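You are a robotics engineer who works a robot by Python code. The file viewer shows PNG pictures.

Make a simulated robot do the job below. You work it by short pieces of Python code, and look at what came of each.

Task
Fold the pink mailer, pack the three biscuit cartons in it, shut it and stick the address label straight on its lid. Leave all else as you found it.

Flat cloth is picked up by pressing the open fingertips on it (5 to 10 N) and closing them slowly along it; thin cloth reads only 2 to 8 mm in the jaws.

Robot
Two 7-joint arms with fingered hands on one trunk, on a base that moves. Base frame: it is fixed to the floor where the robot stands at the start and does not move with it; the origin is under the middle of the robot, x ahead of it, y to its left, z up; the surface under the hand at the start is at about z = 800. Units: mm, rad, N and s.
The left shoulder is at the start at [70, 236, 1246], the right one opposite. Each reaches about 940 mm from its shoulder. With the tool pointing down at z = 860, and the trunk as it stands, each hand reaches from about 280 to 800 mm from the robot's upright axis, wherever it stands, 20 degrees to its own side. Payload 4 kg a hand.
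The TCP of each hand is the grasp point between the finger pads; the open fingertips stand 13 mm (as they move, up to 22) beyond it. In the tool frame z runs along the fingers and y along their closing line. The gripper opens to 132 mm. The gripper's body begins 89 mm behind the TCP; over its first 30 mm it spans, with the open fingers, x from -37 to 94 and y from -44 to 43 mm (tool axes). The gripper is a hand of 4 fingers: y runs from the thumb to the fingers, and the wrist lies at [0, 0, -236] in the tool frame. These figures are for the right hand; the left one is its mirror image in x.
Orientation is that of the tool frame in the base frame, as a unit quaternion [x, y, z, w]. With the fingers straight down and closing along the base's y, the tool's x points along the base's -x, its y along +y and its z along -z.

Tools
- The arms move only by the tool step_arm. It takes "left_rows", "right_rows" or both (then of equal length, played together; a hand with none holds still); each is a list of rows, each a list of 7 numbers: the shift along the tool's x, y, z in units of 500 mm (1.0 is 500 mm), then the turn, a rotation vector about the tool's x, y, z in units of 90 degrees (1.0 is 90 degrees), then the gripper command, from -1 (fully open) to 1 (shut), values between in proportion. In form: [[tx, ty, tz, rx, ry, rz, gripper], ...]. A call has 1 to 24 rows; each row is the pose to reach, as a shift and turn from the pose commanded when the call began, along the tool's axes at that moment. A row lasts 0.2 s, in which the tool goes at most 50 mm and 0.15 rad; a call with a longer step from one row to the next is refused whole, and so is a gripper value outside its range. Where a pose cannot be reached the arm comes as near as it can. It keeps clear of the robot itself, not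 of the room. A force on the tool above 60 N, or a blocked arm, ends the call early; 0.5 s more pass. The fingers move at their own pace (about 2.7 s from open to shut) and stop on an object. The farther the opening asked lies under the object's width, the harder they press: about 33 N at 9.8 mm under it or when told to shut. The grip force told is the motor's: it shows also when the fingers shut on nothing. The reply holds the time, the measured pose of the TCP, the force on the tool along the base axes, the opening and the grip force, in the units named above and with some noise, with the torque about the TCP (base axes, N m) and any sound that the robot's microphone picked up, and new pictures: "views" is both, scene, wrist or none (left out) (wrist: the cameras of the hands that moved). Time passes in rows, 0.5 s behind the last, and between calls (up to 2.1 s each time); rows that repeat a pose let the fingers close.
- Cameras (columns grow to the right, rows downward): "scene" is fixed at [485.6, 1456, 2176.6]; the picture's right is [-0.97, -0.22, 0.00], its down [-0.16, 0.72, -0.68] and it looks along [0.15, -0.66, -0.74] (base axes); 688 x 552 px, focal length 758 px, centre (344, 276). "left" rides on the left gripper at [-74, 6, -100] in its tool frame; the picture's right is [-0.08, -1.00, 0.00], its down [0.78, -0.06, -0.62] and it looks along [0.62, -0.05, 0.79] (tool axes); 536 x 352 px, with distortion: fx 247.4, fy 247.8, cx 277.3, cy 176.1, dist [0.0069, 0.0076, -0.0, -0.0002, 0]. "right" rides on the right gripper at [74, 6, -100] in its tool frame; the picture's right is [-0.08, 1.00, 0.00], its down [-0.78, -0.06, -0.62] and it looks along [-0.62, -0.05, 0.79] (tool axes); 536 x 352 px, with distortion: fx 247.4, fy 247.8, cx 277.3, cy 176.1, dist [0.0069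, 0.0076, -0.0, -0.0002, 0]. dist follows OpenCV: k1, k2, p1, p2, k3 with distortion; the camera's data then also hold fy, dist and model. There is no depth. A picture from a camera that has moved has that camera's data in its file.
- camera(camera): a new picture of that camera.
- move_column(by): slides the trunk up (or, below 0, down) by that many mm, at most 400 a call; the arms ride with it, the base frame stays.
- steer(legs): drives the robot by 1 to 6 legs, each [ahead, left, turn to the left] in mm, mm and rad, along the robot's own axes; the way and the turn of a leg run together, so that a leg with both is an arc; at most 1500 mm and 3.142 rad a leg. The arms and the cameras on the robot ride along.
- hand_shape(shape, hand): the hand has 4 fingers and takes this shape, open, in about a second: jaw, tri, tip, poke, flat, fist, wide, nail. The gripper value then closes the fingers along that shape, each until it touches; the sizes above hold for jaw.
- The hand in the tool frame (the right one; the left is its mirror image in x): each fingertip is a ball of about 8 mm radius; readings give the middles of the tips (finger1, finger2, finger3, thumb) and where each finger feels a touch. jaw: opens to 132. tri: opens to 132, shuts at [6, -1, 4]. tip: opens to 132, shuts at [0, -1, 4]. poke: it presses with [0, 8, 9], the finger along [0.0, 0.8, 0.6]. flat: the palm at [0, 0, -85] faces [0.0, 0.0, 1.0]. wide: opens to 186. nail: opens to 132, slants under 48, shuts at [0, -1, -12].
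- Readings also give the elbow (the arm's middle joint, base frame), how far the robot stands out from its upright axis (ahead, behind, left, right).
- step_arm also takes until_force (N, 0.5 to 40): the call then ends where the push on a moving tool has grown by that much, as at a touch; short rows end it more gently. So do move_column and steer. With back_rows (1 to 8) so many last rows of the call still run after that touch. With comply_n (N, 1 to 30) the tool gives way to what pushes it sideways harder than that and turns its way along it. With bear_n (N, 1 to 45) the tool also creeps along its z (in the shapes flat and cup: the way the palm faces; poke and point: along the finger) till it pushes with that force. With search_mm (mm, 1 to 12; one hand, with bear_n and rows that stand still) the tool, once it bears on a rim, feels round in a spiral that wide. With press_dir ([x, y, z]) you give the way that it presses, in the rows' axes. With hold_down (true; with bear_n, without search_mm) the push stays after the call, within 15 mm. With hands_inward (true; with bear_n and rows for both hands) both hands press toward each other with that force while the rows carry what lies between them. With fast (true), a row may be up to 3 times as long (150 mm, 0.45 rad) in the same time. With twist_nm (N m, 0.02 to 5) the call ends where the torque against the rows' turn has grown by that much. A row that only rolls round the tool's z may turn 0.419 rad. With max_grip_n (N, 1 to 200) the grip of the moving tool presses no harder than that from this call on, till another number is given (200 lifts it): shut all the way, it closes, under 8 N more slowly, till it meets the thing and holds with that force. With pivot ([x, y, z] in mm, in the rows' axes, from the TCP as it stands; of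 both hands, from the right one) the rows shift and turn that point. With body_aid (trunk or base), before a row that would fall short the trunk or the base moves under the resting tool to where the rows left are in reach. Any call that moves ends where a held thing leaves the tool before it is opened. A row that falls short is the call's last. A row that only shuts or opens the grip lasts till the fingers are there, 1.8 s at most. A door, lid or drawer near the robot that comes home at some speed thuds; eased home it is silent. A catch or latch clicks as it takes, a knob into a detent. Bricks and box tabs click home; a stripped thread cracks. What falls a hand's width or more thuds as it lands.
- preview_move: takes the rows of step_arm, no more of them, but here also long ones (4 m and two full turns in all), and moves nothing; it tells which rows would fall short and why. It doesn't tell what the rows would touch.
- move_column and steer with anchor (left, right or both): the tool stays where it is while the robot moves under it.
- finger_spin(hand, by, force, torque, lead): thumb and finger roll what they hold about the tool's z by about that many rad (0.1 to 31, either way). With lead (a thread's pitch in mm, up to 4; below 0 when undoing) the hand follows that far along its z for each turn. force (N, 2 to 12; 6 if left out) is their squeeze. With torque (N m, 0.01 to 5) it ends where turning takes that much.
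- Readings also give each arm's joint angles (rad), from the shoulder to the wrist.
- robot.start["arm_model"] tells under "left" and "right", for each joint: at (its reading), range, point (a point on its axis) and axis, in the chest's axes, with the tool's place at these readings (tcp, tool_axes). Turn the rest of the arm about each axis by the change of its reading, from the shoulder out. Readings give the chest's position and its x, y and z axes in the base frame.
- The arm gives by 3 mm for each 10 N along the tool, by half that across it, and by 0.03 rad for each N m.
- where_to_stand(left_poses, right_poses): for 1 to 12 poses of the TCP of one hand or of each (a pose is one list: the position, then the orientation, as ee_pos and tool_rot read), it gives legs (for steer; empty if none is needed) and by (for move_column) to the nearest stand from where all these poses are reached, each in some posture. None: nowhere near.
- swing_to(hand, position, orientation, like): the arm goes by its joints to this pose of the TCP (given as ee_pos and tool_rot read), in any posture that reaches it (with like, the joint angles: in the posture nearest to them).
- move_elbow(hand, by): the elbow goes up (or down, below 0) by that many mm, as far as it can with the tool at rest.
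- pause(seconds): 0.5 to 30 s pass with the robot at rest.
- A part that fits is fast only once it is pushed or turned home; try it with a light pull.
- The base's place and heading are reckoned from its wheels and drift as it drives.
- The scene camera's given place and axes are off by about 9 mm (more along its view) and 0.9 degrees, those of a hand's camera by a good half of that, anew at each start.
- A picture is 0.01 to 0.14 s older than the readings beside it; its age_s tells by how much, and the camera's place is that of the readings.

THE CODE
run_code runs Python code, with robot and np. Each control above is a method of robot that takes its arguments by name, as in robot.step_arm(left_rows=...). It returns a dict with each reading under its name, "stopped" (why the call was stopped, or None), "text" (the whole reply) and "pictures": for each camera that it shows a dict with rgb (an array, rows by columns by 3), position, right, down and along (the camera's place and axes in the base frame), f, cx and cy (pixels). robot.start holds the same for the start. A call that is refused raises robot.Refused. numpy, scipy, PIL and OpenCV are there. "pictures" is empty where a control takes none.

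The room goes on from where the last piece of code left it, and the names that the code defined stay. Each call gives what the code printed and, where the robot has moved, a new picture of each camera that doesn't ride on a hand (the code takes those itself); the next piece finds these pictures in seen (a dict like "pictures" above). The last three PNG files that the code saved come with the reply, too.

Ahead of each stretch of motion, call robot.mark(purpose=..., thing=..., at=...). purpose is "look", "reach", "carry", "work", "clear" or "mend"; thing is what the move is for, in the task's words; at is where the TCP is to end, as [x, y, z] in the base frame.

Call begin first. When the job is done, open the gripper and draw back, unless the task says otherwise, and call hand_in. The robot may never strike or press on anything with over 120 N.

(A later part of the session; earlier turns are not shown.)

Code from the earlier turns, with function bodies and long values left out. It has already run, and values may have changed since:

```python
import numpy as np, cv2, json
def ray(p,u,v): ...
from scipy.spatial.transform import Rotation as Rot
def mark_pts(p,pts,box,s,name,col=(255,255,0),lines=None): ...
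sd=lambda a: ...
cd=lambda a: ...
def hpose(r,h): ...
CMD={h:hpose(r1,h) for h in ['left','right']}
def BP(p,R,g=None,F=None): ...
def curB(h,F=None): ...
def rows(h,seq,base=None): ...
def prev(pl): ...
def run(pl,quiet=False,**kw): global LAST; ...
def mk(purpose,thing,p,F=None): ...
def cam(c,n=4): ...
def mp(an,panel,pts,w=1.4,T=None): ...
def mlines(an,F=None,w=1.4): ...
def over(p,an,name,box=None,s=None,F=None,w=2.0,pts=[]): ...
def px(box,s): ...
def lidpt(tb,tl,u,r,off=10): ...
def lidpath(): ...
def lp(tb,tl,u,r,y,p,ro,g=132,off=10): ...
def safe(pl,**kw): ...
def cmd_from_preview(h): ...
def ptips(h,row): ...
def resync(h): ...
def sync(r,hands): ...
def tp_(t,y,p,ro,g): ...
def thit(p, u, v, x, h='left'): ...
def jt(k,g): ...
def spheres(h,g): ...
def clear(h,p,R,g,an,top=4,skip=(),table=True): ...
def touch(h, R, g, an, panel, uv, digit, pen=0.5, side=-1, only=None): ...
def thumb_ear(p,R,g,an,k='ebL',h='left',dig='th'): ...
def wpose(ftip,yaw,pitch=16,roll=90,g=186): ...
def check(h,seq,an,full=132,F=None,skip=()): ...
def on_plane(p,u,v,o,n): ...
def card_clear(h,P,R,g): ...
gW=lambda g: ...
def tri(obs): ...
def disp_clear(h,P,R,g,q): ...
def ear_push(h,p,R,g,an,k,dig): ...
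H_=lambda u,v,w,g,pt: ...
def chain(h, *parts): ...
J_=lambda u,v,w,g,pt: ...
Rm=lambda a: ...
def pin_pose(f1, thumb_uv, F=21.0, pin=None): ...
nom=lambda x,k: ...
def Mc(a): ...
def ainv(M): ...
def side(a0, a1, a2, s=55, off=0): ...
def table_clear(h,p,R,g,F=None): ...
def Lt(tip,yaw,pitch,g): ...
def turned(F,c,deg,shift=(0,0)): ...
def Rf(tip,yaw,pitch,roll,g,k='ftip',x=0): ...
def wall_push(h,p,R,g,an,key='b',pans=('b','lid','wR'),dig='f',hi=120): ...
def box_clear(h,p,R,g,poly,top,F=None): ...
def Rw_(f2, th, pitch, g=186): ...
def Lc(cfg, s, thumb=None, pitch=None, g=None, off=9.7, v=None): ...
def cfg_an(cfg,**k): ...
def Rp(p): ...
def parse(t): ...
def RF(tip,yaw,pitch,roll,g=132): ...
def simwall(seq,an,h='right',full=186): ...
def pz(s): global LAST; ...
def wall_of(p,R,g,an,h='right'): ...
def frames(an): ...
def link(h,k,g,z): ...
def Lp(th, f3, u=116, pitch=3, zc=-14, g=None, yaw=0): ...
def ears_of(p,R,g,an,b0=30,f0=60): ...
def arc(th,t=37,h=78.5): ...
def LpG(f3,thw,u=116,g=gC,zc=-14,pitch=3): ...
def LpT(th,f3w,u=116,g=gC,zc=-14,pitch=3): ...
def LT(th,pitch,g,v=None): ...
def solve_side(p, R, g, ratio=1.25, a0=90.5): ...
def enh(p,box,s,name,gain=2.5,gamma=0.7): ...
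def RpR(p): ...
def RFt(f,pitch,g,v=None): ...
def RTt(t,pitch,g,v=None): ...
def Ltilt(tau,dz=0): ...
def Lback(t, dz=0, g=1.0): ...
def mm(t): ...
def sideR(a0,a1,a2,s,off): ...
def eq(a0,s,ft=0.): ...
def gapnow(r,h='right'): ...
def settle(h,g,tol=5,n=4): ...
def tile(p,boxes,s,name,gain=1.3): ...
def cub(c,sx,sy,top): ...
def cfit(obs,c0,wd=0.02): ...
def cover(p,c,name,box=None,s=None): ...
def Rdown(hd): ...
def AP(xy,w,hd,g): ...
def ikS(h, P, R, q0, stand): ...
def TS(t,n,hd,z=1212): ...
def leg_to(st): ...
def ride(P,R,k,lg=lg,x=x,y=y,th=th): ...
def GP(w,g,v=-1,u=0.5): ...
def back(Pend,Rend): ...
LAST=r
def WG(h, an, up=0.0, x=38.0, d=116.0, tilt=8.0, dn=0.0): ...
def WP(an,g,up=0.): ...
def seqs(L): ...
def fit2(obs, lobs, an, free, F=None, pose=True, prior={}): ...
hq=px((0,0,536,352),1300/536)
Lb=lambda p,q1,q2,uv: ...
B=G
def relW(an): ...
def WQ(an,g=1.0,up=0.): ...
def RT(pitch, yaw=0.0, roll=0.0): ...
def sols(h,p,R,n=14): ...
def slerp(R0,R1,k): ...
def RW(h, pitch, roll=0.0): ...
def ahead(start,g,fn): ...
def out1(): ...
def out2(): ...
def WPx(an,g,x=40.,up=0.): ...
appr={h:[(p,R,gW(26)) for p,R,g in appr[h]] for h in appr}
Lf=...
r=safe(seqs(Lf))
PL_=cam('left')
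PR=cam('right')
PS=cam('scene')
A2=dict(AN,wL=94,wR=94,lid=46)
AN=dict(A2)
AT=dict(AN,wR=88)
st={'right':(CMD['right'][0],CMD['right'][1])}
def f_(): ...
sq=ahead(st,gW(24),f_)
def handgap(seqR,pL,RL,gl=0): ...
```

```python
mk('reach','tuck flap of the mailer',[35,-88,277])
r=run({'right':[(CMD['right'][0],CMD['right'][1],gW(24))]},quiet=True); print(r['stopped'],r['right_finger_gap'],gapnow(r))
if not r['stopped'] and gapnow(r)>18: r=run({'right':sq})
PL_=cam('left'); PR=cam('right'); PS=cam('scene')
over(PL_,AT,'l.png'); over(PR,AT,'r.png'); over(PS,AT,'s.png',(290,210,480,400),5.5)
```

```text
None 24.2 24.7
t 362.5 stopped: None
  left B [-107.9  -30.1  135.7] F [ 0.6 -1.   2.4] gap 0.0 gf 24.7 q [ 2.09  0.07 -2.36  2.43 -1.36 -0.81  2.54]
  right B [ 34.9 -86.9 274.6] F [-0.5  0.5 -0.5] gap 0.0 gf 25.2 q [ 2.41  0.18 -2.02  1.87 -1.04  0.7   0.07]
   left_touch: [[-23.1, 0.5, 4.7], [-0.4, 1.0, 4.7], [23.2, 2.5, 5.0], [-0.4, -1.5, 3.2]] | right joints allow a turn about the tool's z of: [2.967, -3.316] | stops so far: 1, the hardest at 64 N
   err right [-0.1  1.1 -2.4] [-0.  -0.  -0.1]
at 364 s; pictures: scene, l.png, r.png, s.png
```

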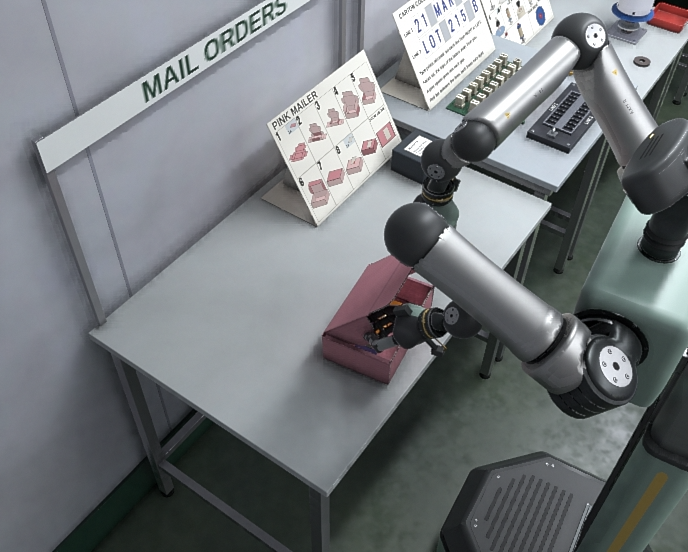

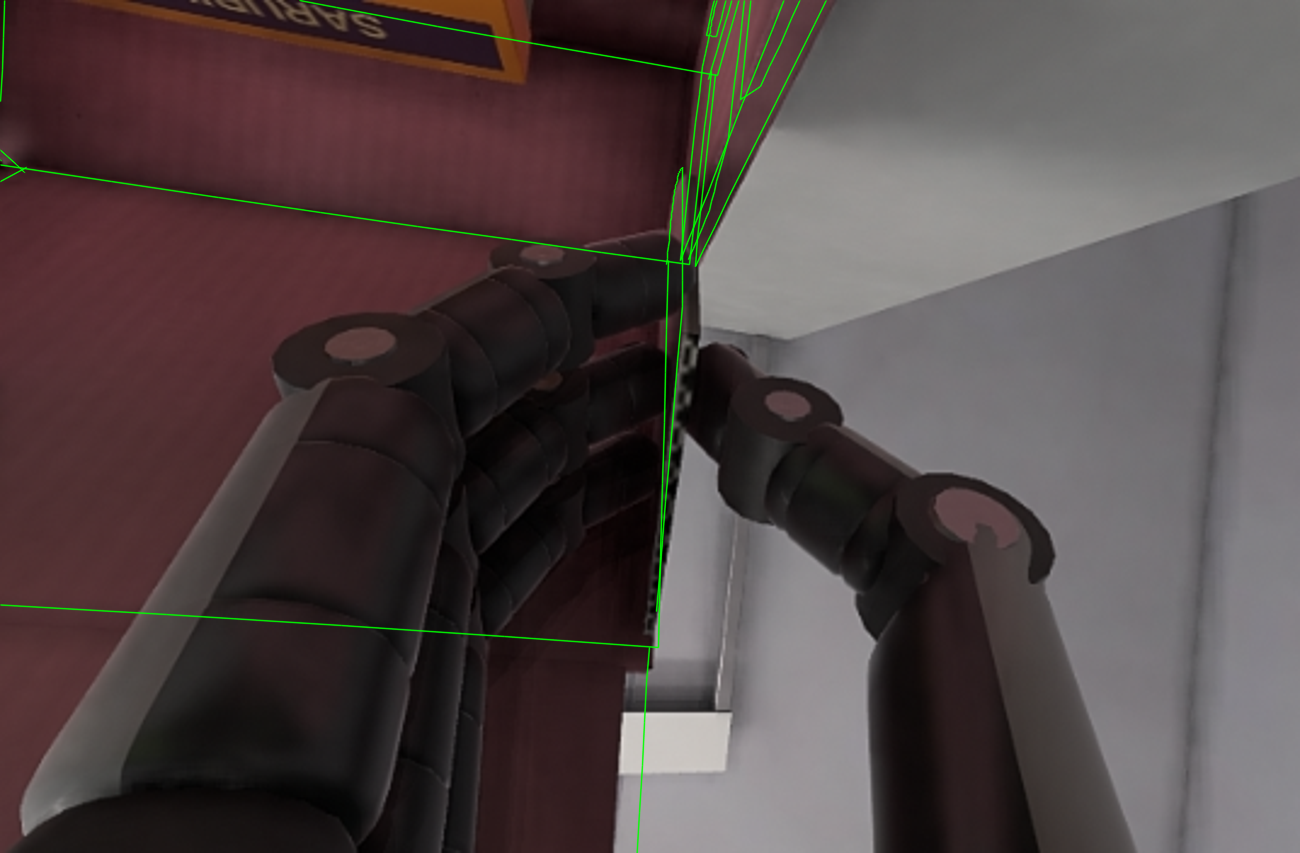

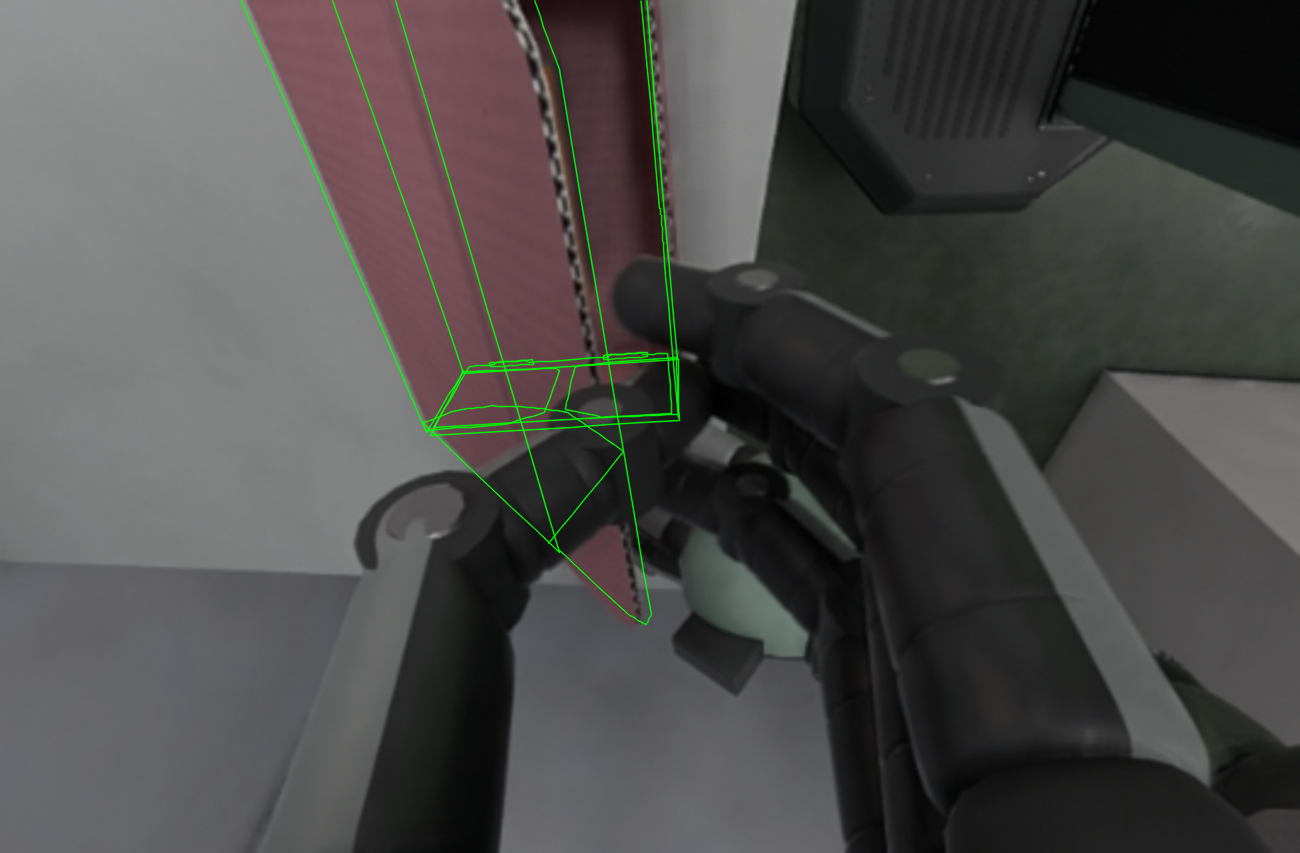

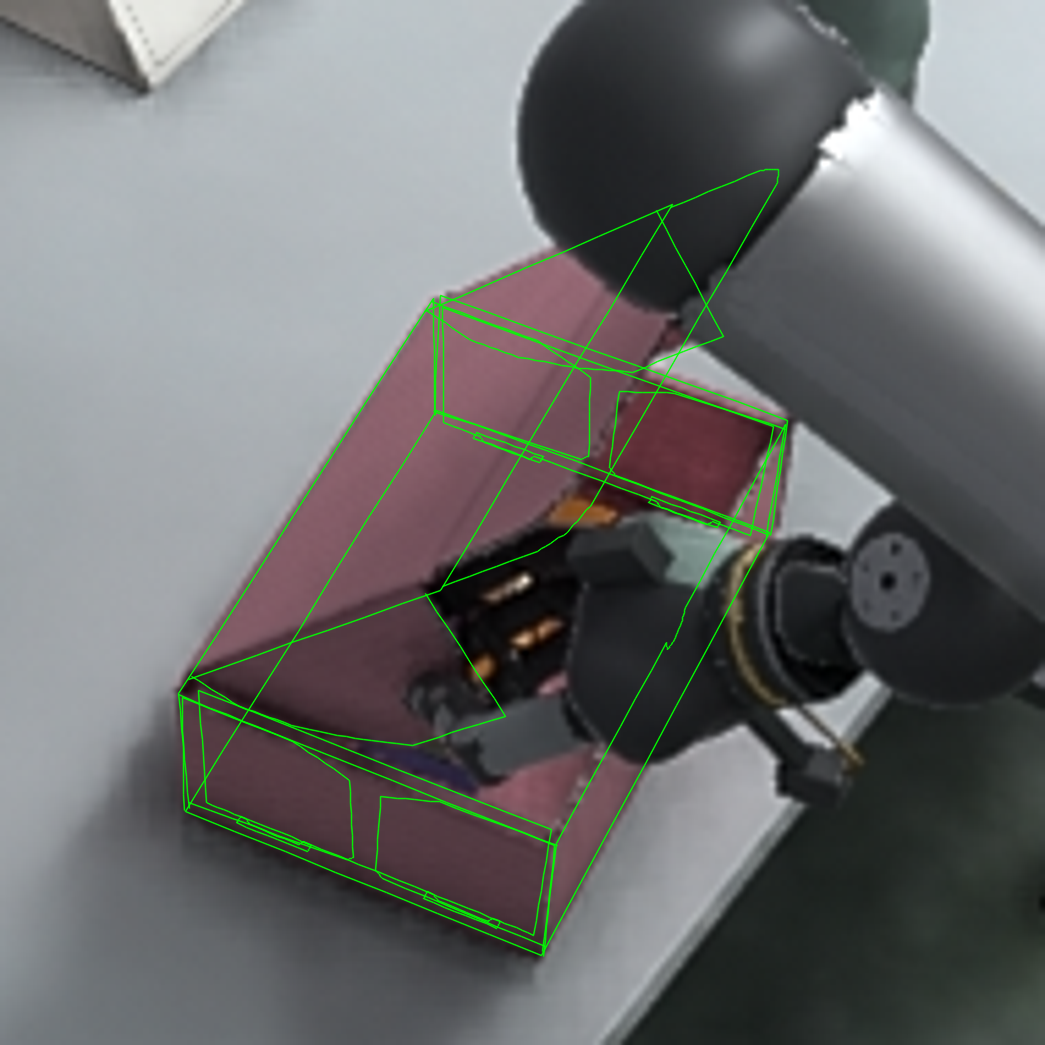

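```python
print(LAST['right_fingertips'])
enh(PR,(90,0,310,180),5.5,'r.png',1.6,0.8)
```

```text
[[23.8, -6.6, 0.1], [-0.4, 10.9, 6.1], [-22.9, -6.9, 0.1], [0.3, 1.5, -0.6]]
at 364 s; pictures: r.png
```

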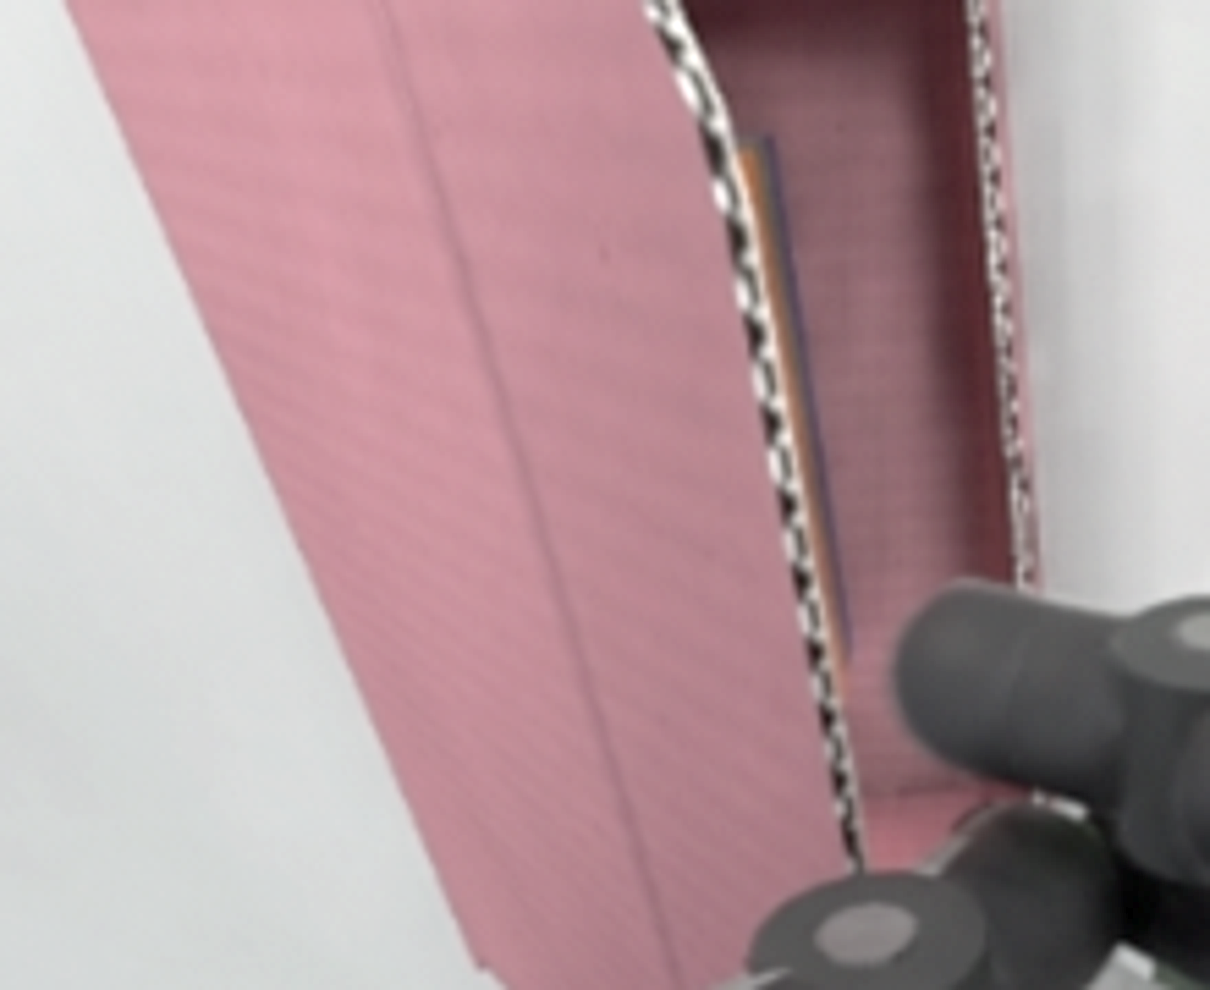

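```python
pq=px((90,0,310,180),5.5); ps=px((290,210,480,400),5.5)
Tl=lambda p,uv:(p,'tuck',(-90,377.4,1.4),(90,377.4,1.4),uv)
Cl=lambda p,uv:(p,'lid',(-90,307.4,0),(90,307.4,0),uv)
Hl=lambda p,uv:(p,'lid',(-90,152.8,0),(90,152.8,0),uv)
Fl=lambda p,uv:(p,'f',(-110,-152.8,1.4),(110,-152.8,1.4),uv)
lobs=[Tl(PR,pq(728,180)),Tl(PR,pq(790,510)),Tl(PR,pq(855,860)),Tl(PR,hq(630,560)),Cl(PR,pq(383,0)),Cl(PR,pq(520,460)),Cl(PR,pq(680,985)),Hl(PR,pq(67,0)),Hl(PR,pq(478,965)),Fl(PR,pq(975,10)),Fl(PR,pq(1008,400))]
obs=[(PL_,'lid',(-113,307.4),hq(652,668)),(PL_,'wL',(-177,278),hq(692,337))]
G,a=fit2(obs,lobs,dict(AT,tuck=0,lid=44),['lid','tuck','wL'])
print('tip',B.inv(G.P(mp(a,'tuck',[(35,377.4)])[0])).round(1),'crease',B.inv(G.P(mp(a,'tuck',[(35,307.4)])[0])).round(1),'hinge',B.inv(G.P(mp(a,'lid',[(35,152.8)])[0])).round(1))
over(PR,a,'r.png',F=G); over(PS,a,'s.png',(290,210,480,400),5.5,F=G)
```

```text
res [ 0.  -0.4  0.1 -0.9  0.1  0.  -0.2  0.1  1.2  0.5  0.4  0.4  0.6 -1.8
 -1.8 -0.1 -0.   0. ]
shift [ 2.3 -4.7  0. ] turn 0.05 {'lid': 43.9, 'tuck': -1.1, 'wL': 90.9}
tip [ 37.3 -67.5 245.6] crease [ 37.3 -22.7 191.8] hinge [37.2 78.4 74.9]
at 364 s; pictures: r.png, s.png
```

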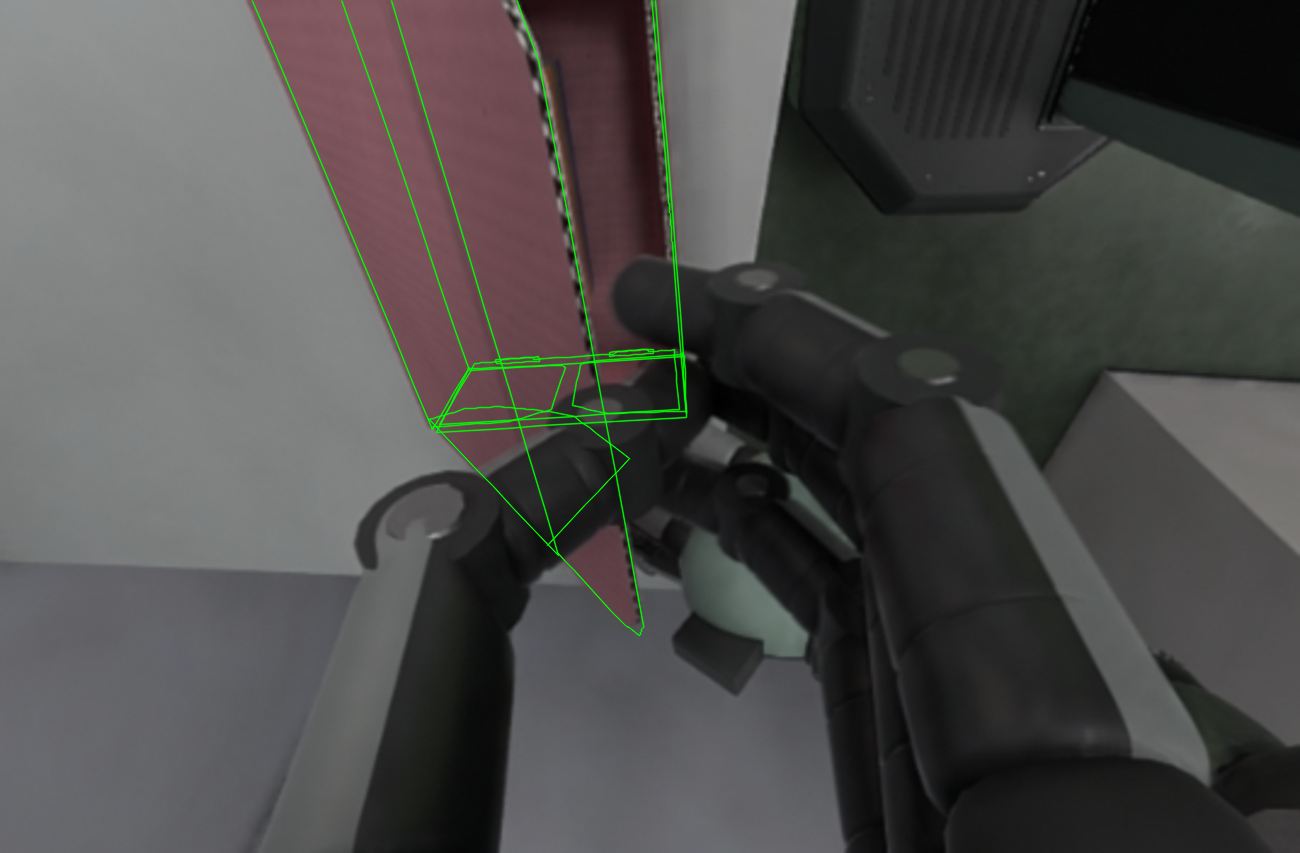

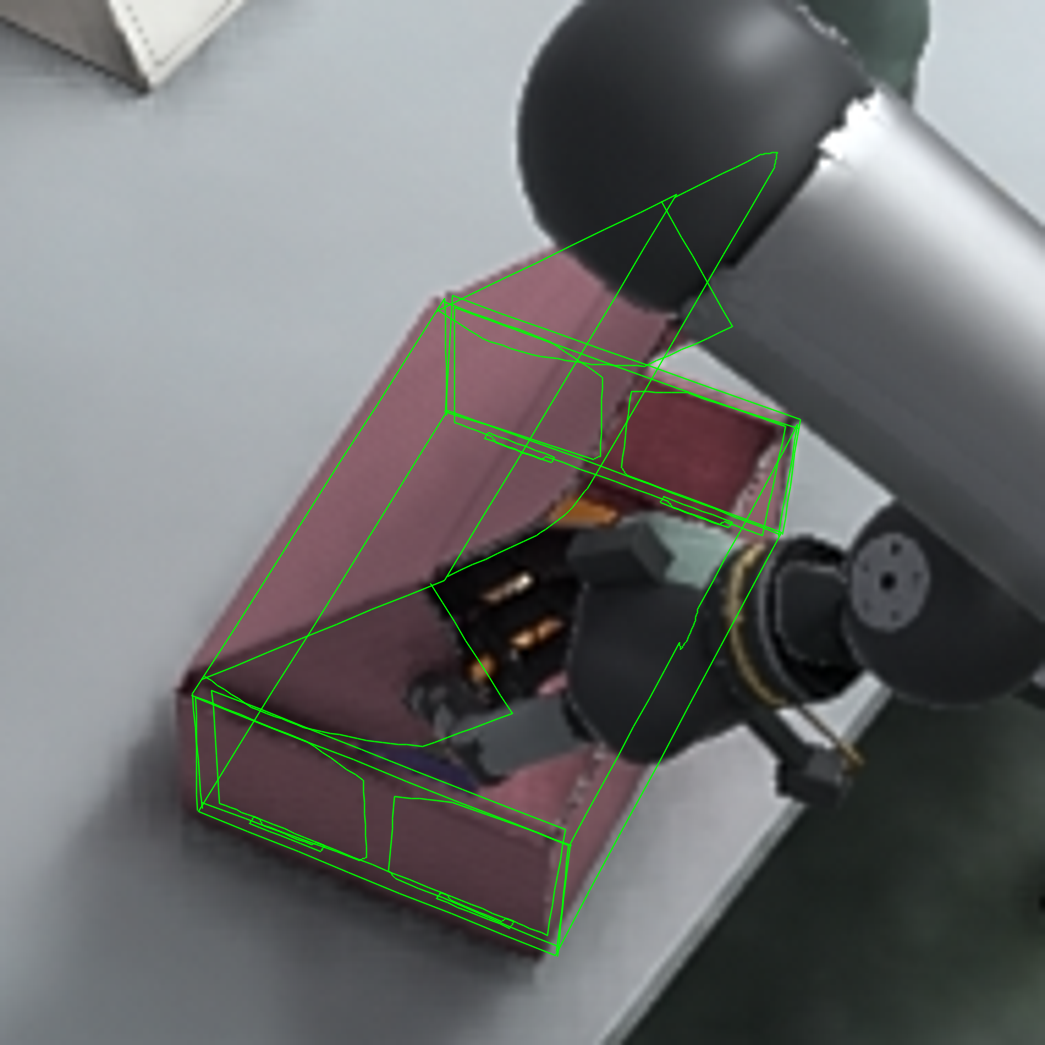

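```python
B=G; AN=dict(a); HB=np.degrees(B.ang); UT=35.
def TK(phi,th,s,pitch,g=4.,dv=0.,dw=0.,u=None):
    # right hand with its thumb ball on the tuck's outer face, s mm from the edge
    Hh=mp(AN,'lid',[(0,152.8)])[0][1:]; C=Hh+154.6*np.array([-cd(phi),sd(phi)]); a_=phi-th
    E=C+70*np.array([-cd(a_),sd(a_)]); U=E+s*np.array([cd(a_),-sd(a_)])+10.6*np.array([sd(a_),cd(a_)])
    R=RW('right',pitch,90); p=np.r_[UT if u is None else u,U+[dv,dw]]-R@np.array([0,-10-g/2,4.])
    return p,R
PH=180-AN['b']-AN['lid']; print(PH)
p1,R1=TK(PH,-12,4,90); p2,R2=TK(PH,5,4,90); print(curB('right')[0].round(1),p1.round(1),p2.round(1))
mk('reach','tuck flap of the mailer',p2)
sq=chain('right',([BP(p1,R1,gW(5))],3),([BP(p2,R2,gW(5))],3))
sq=[(p,R,gW(5)) for p,R,g in sq]
r=safe({'right':sq},max_grip_n=60)
print(r['right_fingertips'])
PR=cam('right'); PL_=cam('left'); AT=dict(AN,tuck=5)
over(PR,AT,'r.png'); enh(PR,(200,60,340,200),7,'r2.png',2.0,0.75)
```

```text
49.1202091784011
[ 32.6 -83.3 277. ] [ 35.  -52.7 258.7] [ 35.  -70.1 249.3]
t 366.4 stopped: None
  left B [-110.   -23.5  135. ] F [-0.7 -1.2  0.3] gap 0.0 gf 24.9 q [ 2.09  0.06 -2.36  2.43 -1.36 -0.81  2.54]
  right B [ 34.  -68.7 249.3] F [0.4 1.4 1.3] gap 5.4 gf 0.1 q [ 2.35  0.17 -2.05  1.86 -1.03  0.64  0.05]
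   left_touch: [[-23.2, 0.4, 4.9], [0.7, 1.0, 5.0], [23.8, 2.1, 5.1], [-0.1, -2.6, 3.2]] | right_touch: [-, -, -, [-0.4, -6.9, 10.7]] | right joints allow a turn about the tool's z of: [2.967, -3.316] | stops so far: 1, the hardest at 64 N
   err right [-1.   1.4 -0. ] [ 0.2  0.  -0.1]
[[22.8, 10.6, 5.1], [-0.2, 9.9, 5.0], [-23.0, 9.8, 5.0], [-0.2, -13.2, 4.3]]
at 366 s; pictures: scene, r.png, r2.png
```

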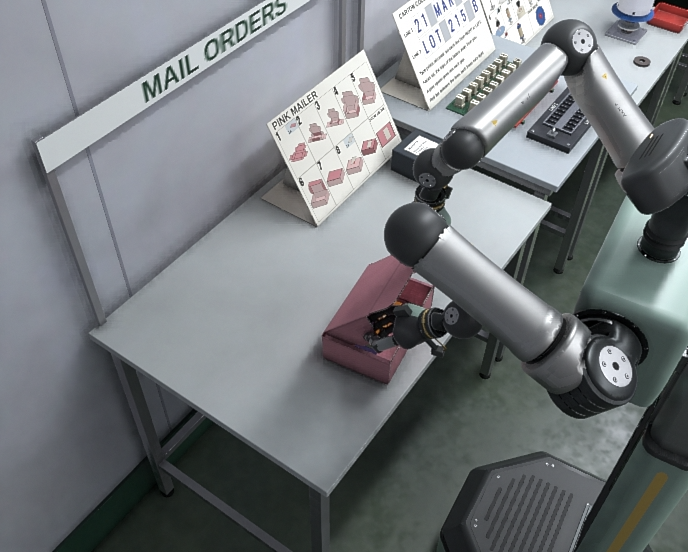

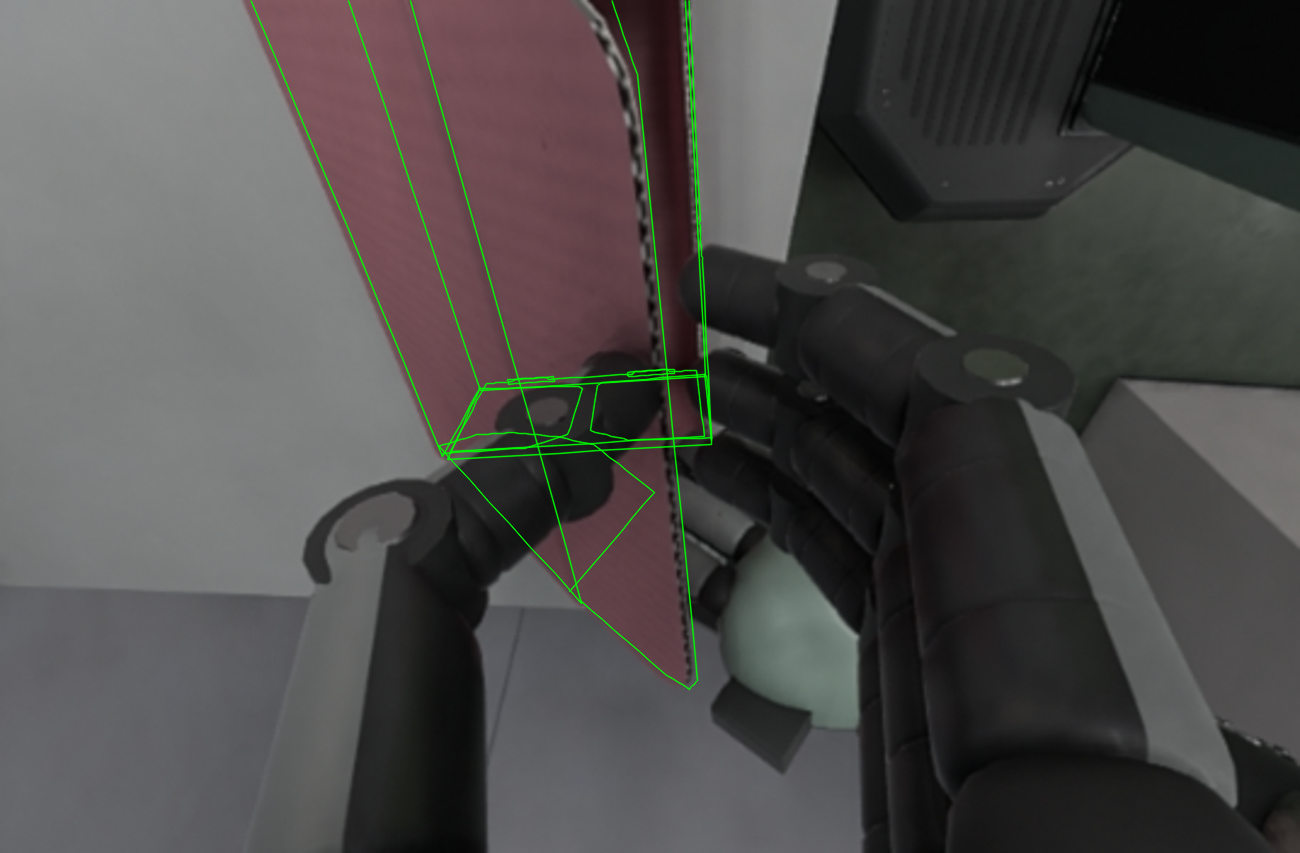

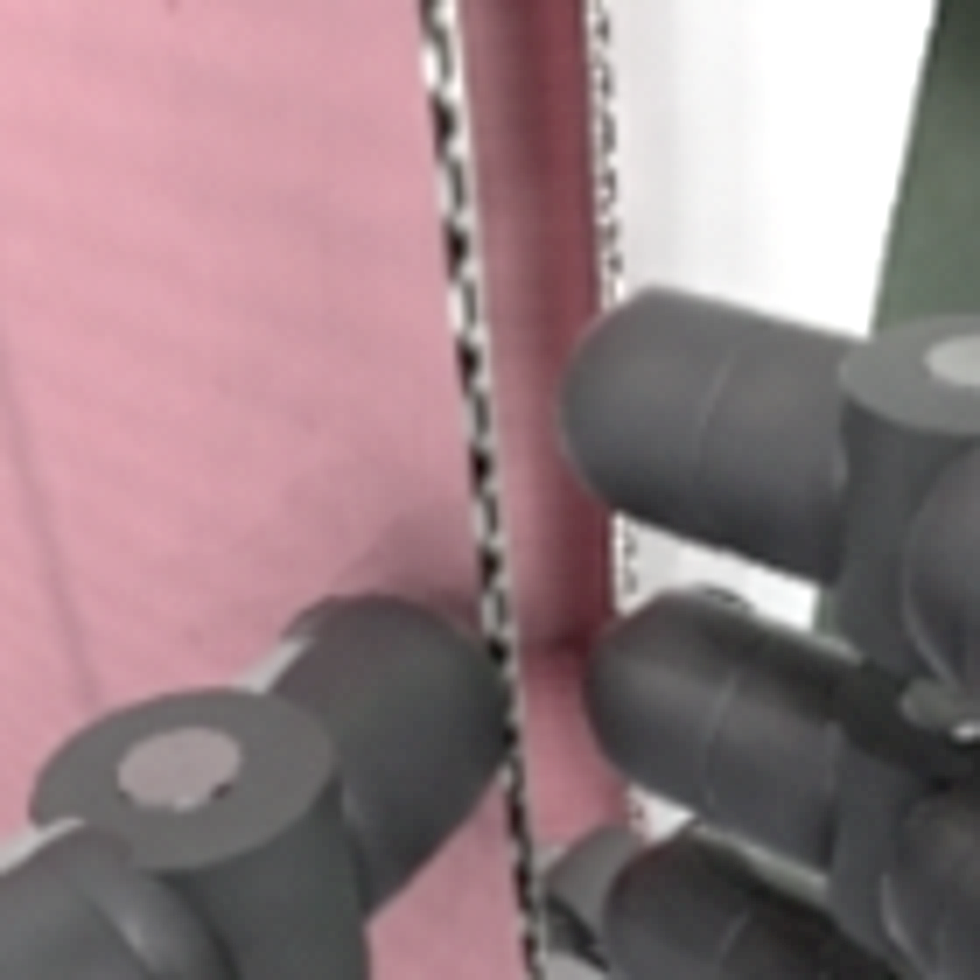

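```python
resync('left'); print(curB('left')[0].round(1))
AT=dict(AN,tuck=6,wL=88,wR=88)
for v in (128,131,134,137): print(v,clear('left',np.array([25,v,52.]),RW('left',90,90),5,AT,3))
st={'left':CMD['left']}
def f_():
    return chain('left',([BP([-112,-42,139],RW('left',43),gW(24)),BP([-112,-63,141],RW('left',51),gW(24))],3),
      ([BP([-118,-79,133],RW('left',61,0),gW(24)),BP([-152,-82,128],RW('left',75,0),gW(24)),BP([-197,-46,128],RW('left',87,10),gW(20)),BP([-207,44,125],RW('left',90,45),gW(10)),BP([-150,150,100],RW('left',90,80),gW(5)),BP([-40,158,68],RW('left',90,90),gW(5)),BP([20,146,53],RW('left',90,90),gW(5))],18))
sqL=ahead(st,gW(24),f_)
for aa in (AT,dict(AT,lid=41,tuck=10)): print(check('left',sqL,aa,186)[:5])
print(max(np.linalg.norm(sqL[i+1][0]-sqL[i][0]) for i in range(len(sqL)-1)),max(Rot.from_matrix(sqL[i+1][1]@sqL[i][1].T).magnitude() for i in range(len(sqL)-1)))
print(min(handgap([(CMD['right'][0],CMD['right'][1],gW(5))],p,R,24)[0] for p,R,g in sqL))
t=prev({'left':sqL})
```

```text
[-110.4  -24.4  134.8]
128 [(-3.8, 'lid', 'f1mid'), (-3.4, 'b', 'f1mid'), (38.7, 'table', 'f1tip')]
131 [(-1.3, 'lid', 'f1mid'), (-1.1, 'b', 'f1mid'), (38.7, 'table', 'f1tip')]
134 [(1.5, 'b', 'f1mid'), (1.5, 'lid', 'f1mid'), (38.7, 'table', 'f1tip')]
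137 [(4.3, 'b', 'f1mid'), (4.3, 'lid', 'f1mid'), (38.7, 'table', 'f1tip')]
[(4, 4.4, 'wL', 'f3tip'), (5, 8.5, 'wL', 'f3dist'), (0, 9.6, 'wL', 'thtip'), (1, 10.7, 'wL', 'thtip'), (20, 12.0, 'lid', 'f1pip')]
[(4, 4.3, 'wL', 'f3tip'), (5, 8.4, 'wL', 'f3dist'), (0, 9.4, 'wL', 'thtip'), (1, 10.2, 'wL', 'thtip'), (20, 12.0, 'lid', 'f1pip')]
44.99472562474879 0.13636518377677986
(np.float64(72.6), 0, 'f3dip', 'palm')
PREVIEW every row is in reach
left fingertips at the last pose, as now bent (base frame): [[768.0, 331.0, 848.0], [761.0, 309.0, 848.0], [755.0, 286.0, 848.0], [775.0, 305.0, 850.0]]
at 366 s; pictures: scene
```

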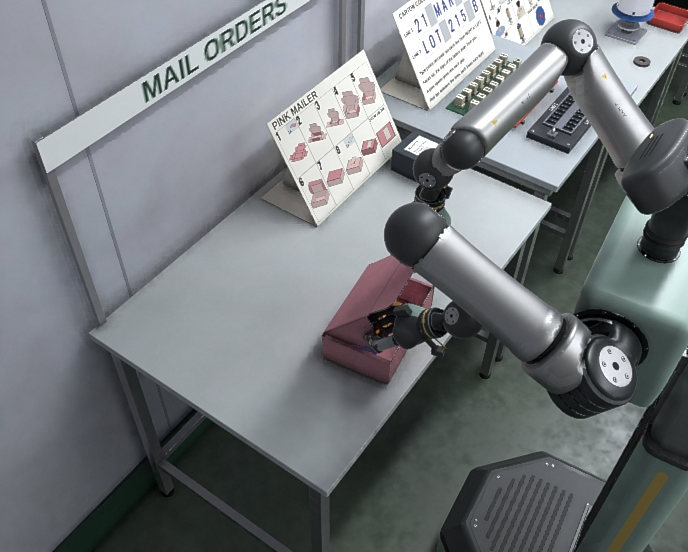

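```python
def f_():
    return chain('left',([BP([-112,-42,138],RW('left',43),gW(24)),BP([-112,-64,139],RW('left',52),gW(24))],3),
      ([BP([-117,-84,129],RW('left',62,0),gW(24)),BP([-152,-89,124],RW('left',76,0),gW(24)),BP([-197,-50,126],RW('left',87,10),gW(20)),BP([-207,44,125],RW('left',90,45),gW(10)),BP([-150,150,100],RW('left',90,80),gW(5)),BP([-40,158,68],RW('left',90,90),gW(5)),BP([22,144,53],RW('left',90,90),gW(5))],18))
sqL=ahead(st,gW(24),f_)
print(check('left',sqL,AT,186)[:3]); t=robot.preview_move(left_rows=rows('left',sqL))['text']; print(t[:200])
if 'every row is in reach' in t:
    mk('clear','left lid wing of the mailer',[-112,-64,139])
    r=run({'left':[(CMD['left'][0],CMD['left'][1],gW(24))]},quiet=True); print(r['stopped'],r['left_finger_gap'],gapnow(r,'left'),r.get('right_touch'))
    if not r['stopped'] and gapnow(r,'left')>18 and r.get('right_touch'):
        mk('reach','back wall of the mailer, to steady it',[22,144,53])
        r=run({'left':sqL},max_grip_n=60)
PL_=cam('left'); PR=cam('right'); PS=cam('scene')
over(PL_,AT,'l.png'); over(PR,AT,'r.png'); over(PS,AT,'s.png',(280,210,470,400),5.5)
```

```text
[(4, 7.4, 'wL', 'f3tip'), (0, 9.6, 'wL', 'thtip'), (20, 10.5, 'lid', 'f1pip')]
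every row is in reach
left fingertips at the last pose, as now bent (base frame): [[765.0, 329.0, 848.0], [759.0, 307.0, 848.0], [752.0, 285.0, 848.0], [772.0, 304.0, 850.0]]
None 25.3 24.5 [None, None, None, [0.2, -6.3, 8.7]]
t 372.9 stopped: None
  left B [ 23.6 144.4  53.2] F [-0.6  0.3  1.2] gap 4.4 gf 0.0 q [ 1.67 -0.24 -2.34  0.58 -1.15  0.7  -0.58]
  right B [ 34.6 -69.  249. ] F [0.8 0.7 1.4] gap 4.8 gf 0.2 q [ 2.36  0.17 -2.05  1.86 -1.03  0.65  0.05]
   right_touch: [-, -, -, [0.6, -5.9, 10.6]] | left joints allow a turn about the tool's z of: [2.618, -0.349] | stops so far: 1, the hardest at 64 N
   err left [1.6 0.4 0.2] [-0.  -0.   0.1]
at 373 s; pictures: scene, l.png, r.png, s.png
```

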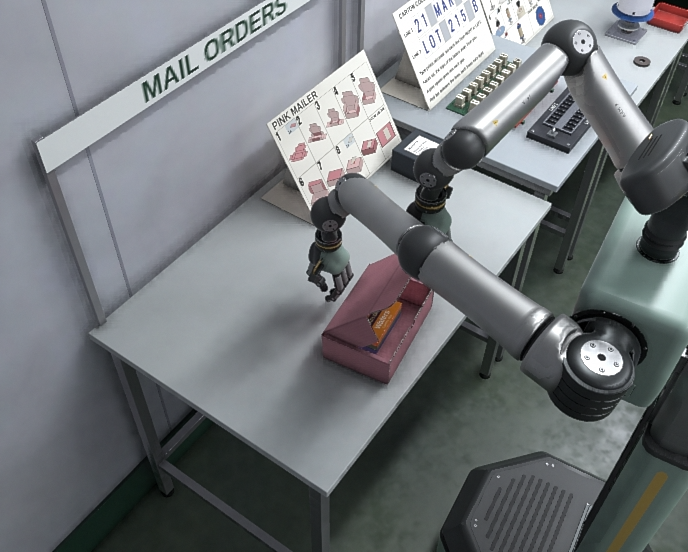

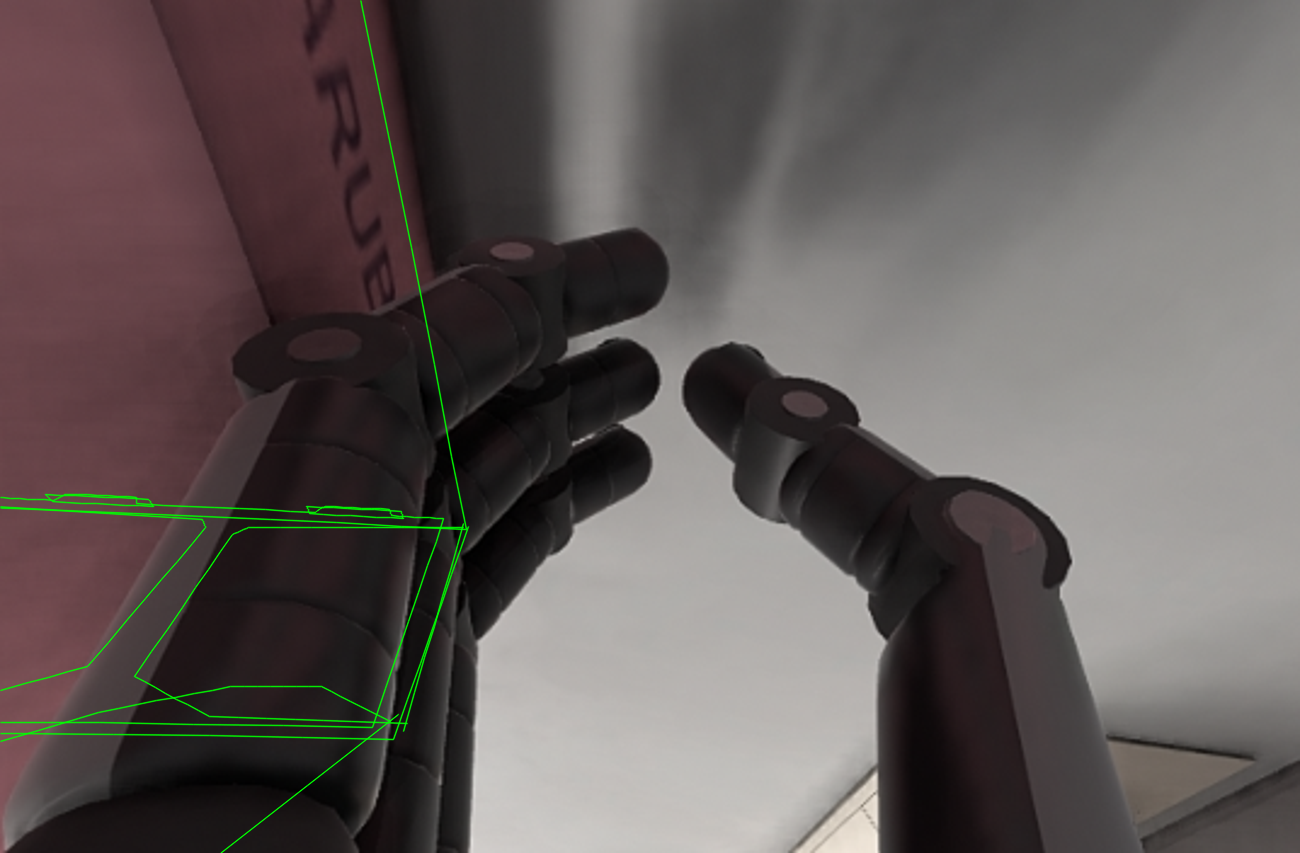

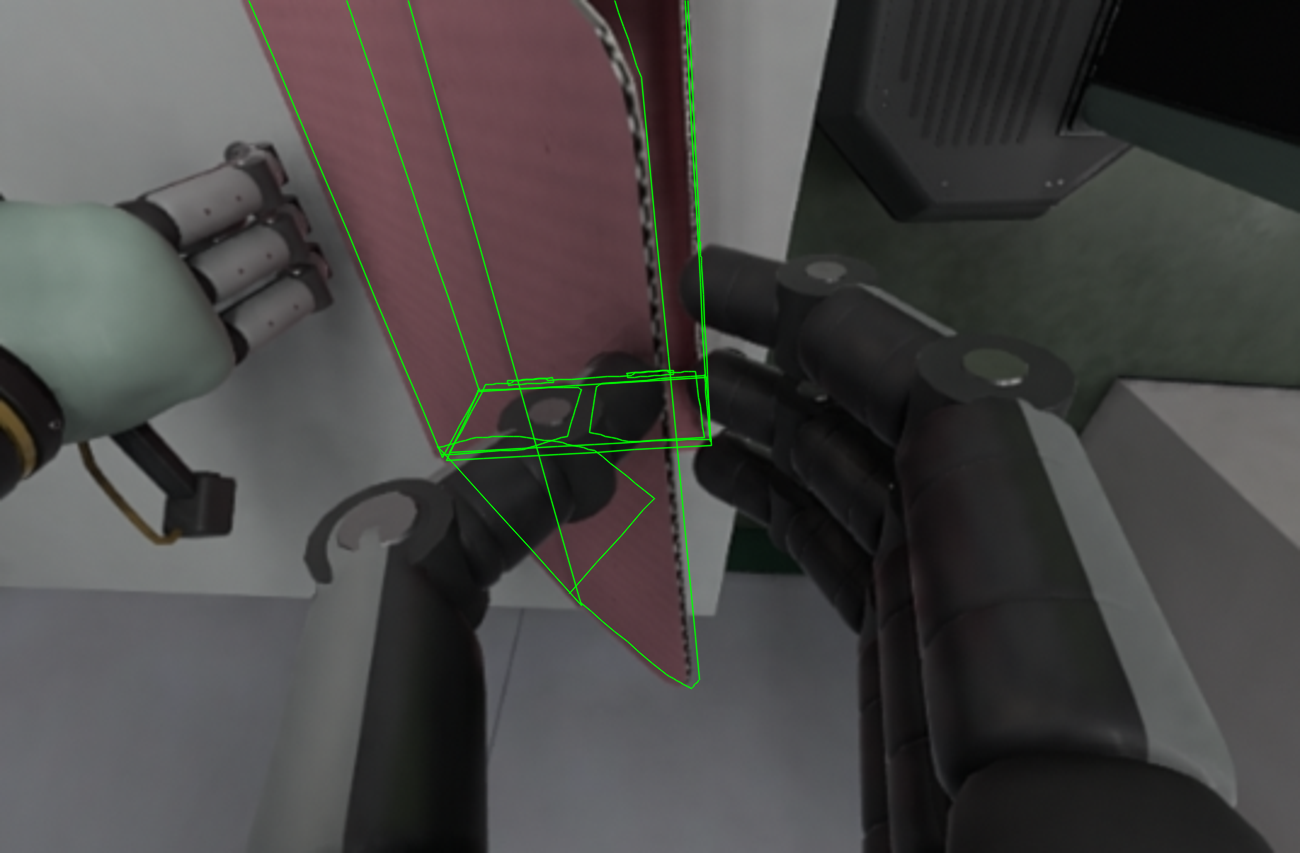

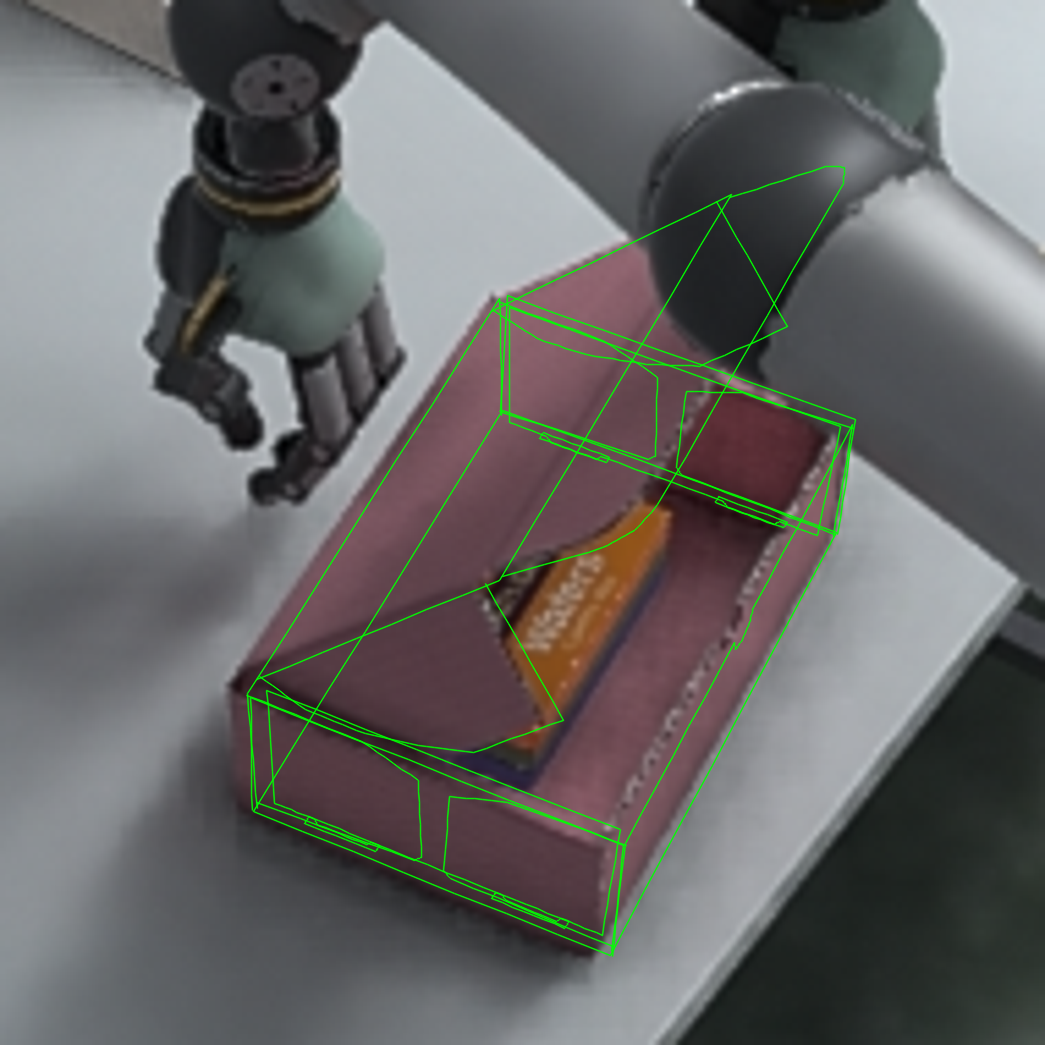

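```python
def onw(p,uv,w):
    d=ray(p,*uv); o=np.array(p['position'],float); return B.inv(o+d*(800+w-o[2])/d[2])
for uv,w in [((152,0),75),((270,315),75),((397,0),0),((432,265),0)]: print('left',uv,onw(PL_,hq(*uv),w).round(1))
for uv,w in [((243,0),75),((430,440),75)]: print('right',uv,onw(PR,hq(*uv),w).round(1))
for uv,w in [((688,20),75),((699,240),75)]: print('front',uv,onw(PR,hq(*uv),w).round(1))
# the left hand's knuckles as the right camera sees them
p,R=hpose(LAST,'left'); nm,C,rad=spheres('left',4.5); X=p+C@R.T
pts=[X[i] for i,n_ in enumerate(nm) if n_.endswith('pip') and n_[0]=='f']
mark_pts(PR,pts,(60,30,200,170),7,'r.png',col=(0,255,0),lines=mlines(AT,B,2.0))
print([B.inv(x).round(1) for x in pts])
```

```text
left (152, 0) [-37.6  88.3  75. ]
left (270, 315) [-2.3 87.9 75. ]
left (397, 0) [-33.9  85.6   0. ]
left (432, 265) [22.7 83.   0. ]
right (243, 0) [104.1  84.5  75. ]
right (430, 440) [-106.3   85.1   75. ]
front (688, 20) [ 86.4 -79.6  75. ]
front (699, 240) [  1.7 -79.4  75. ]
[array([ 0.7, 99.3, 91.1]), array([23.7, 99.4, 91.1]), array([46.7, 99.4, 91.1])]
at 373 s; pictures: r.png
```

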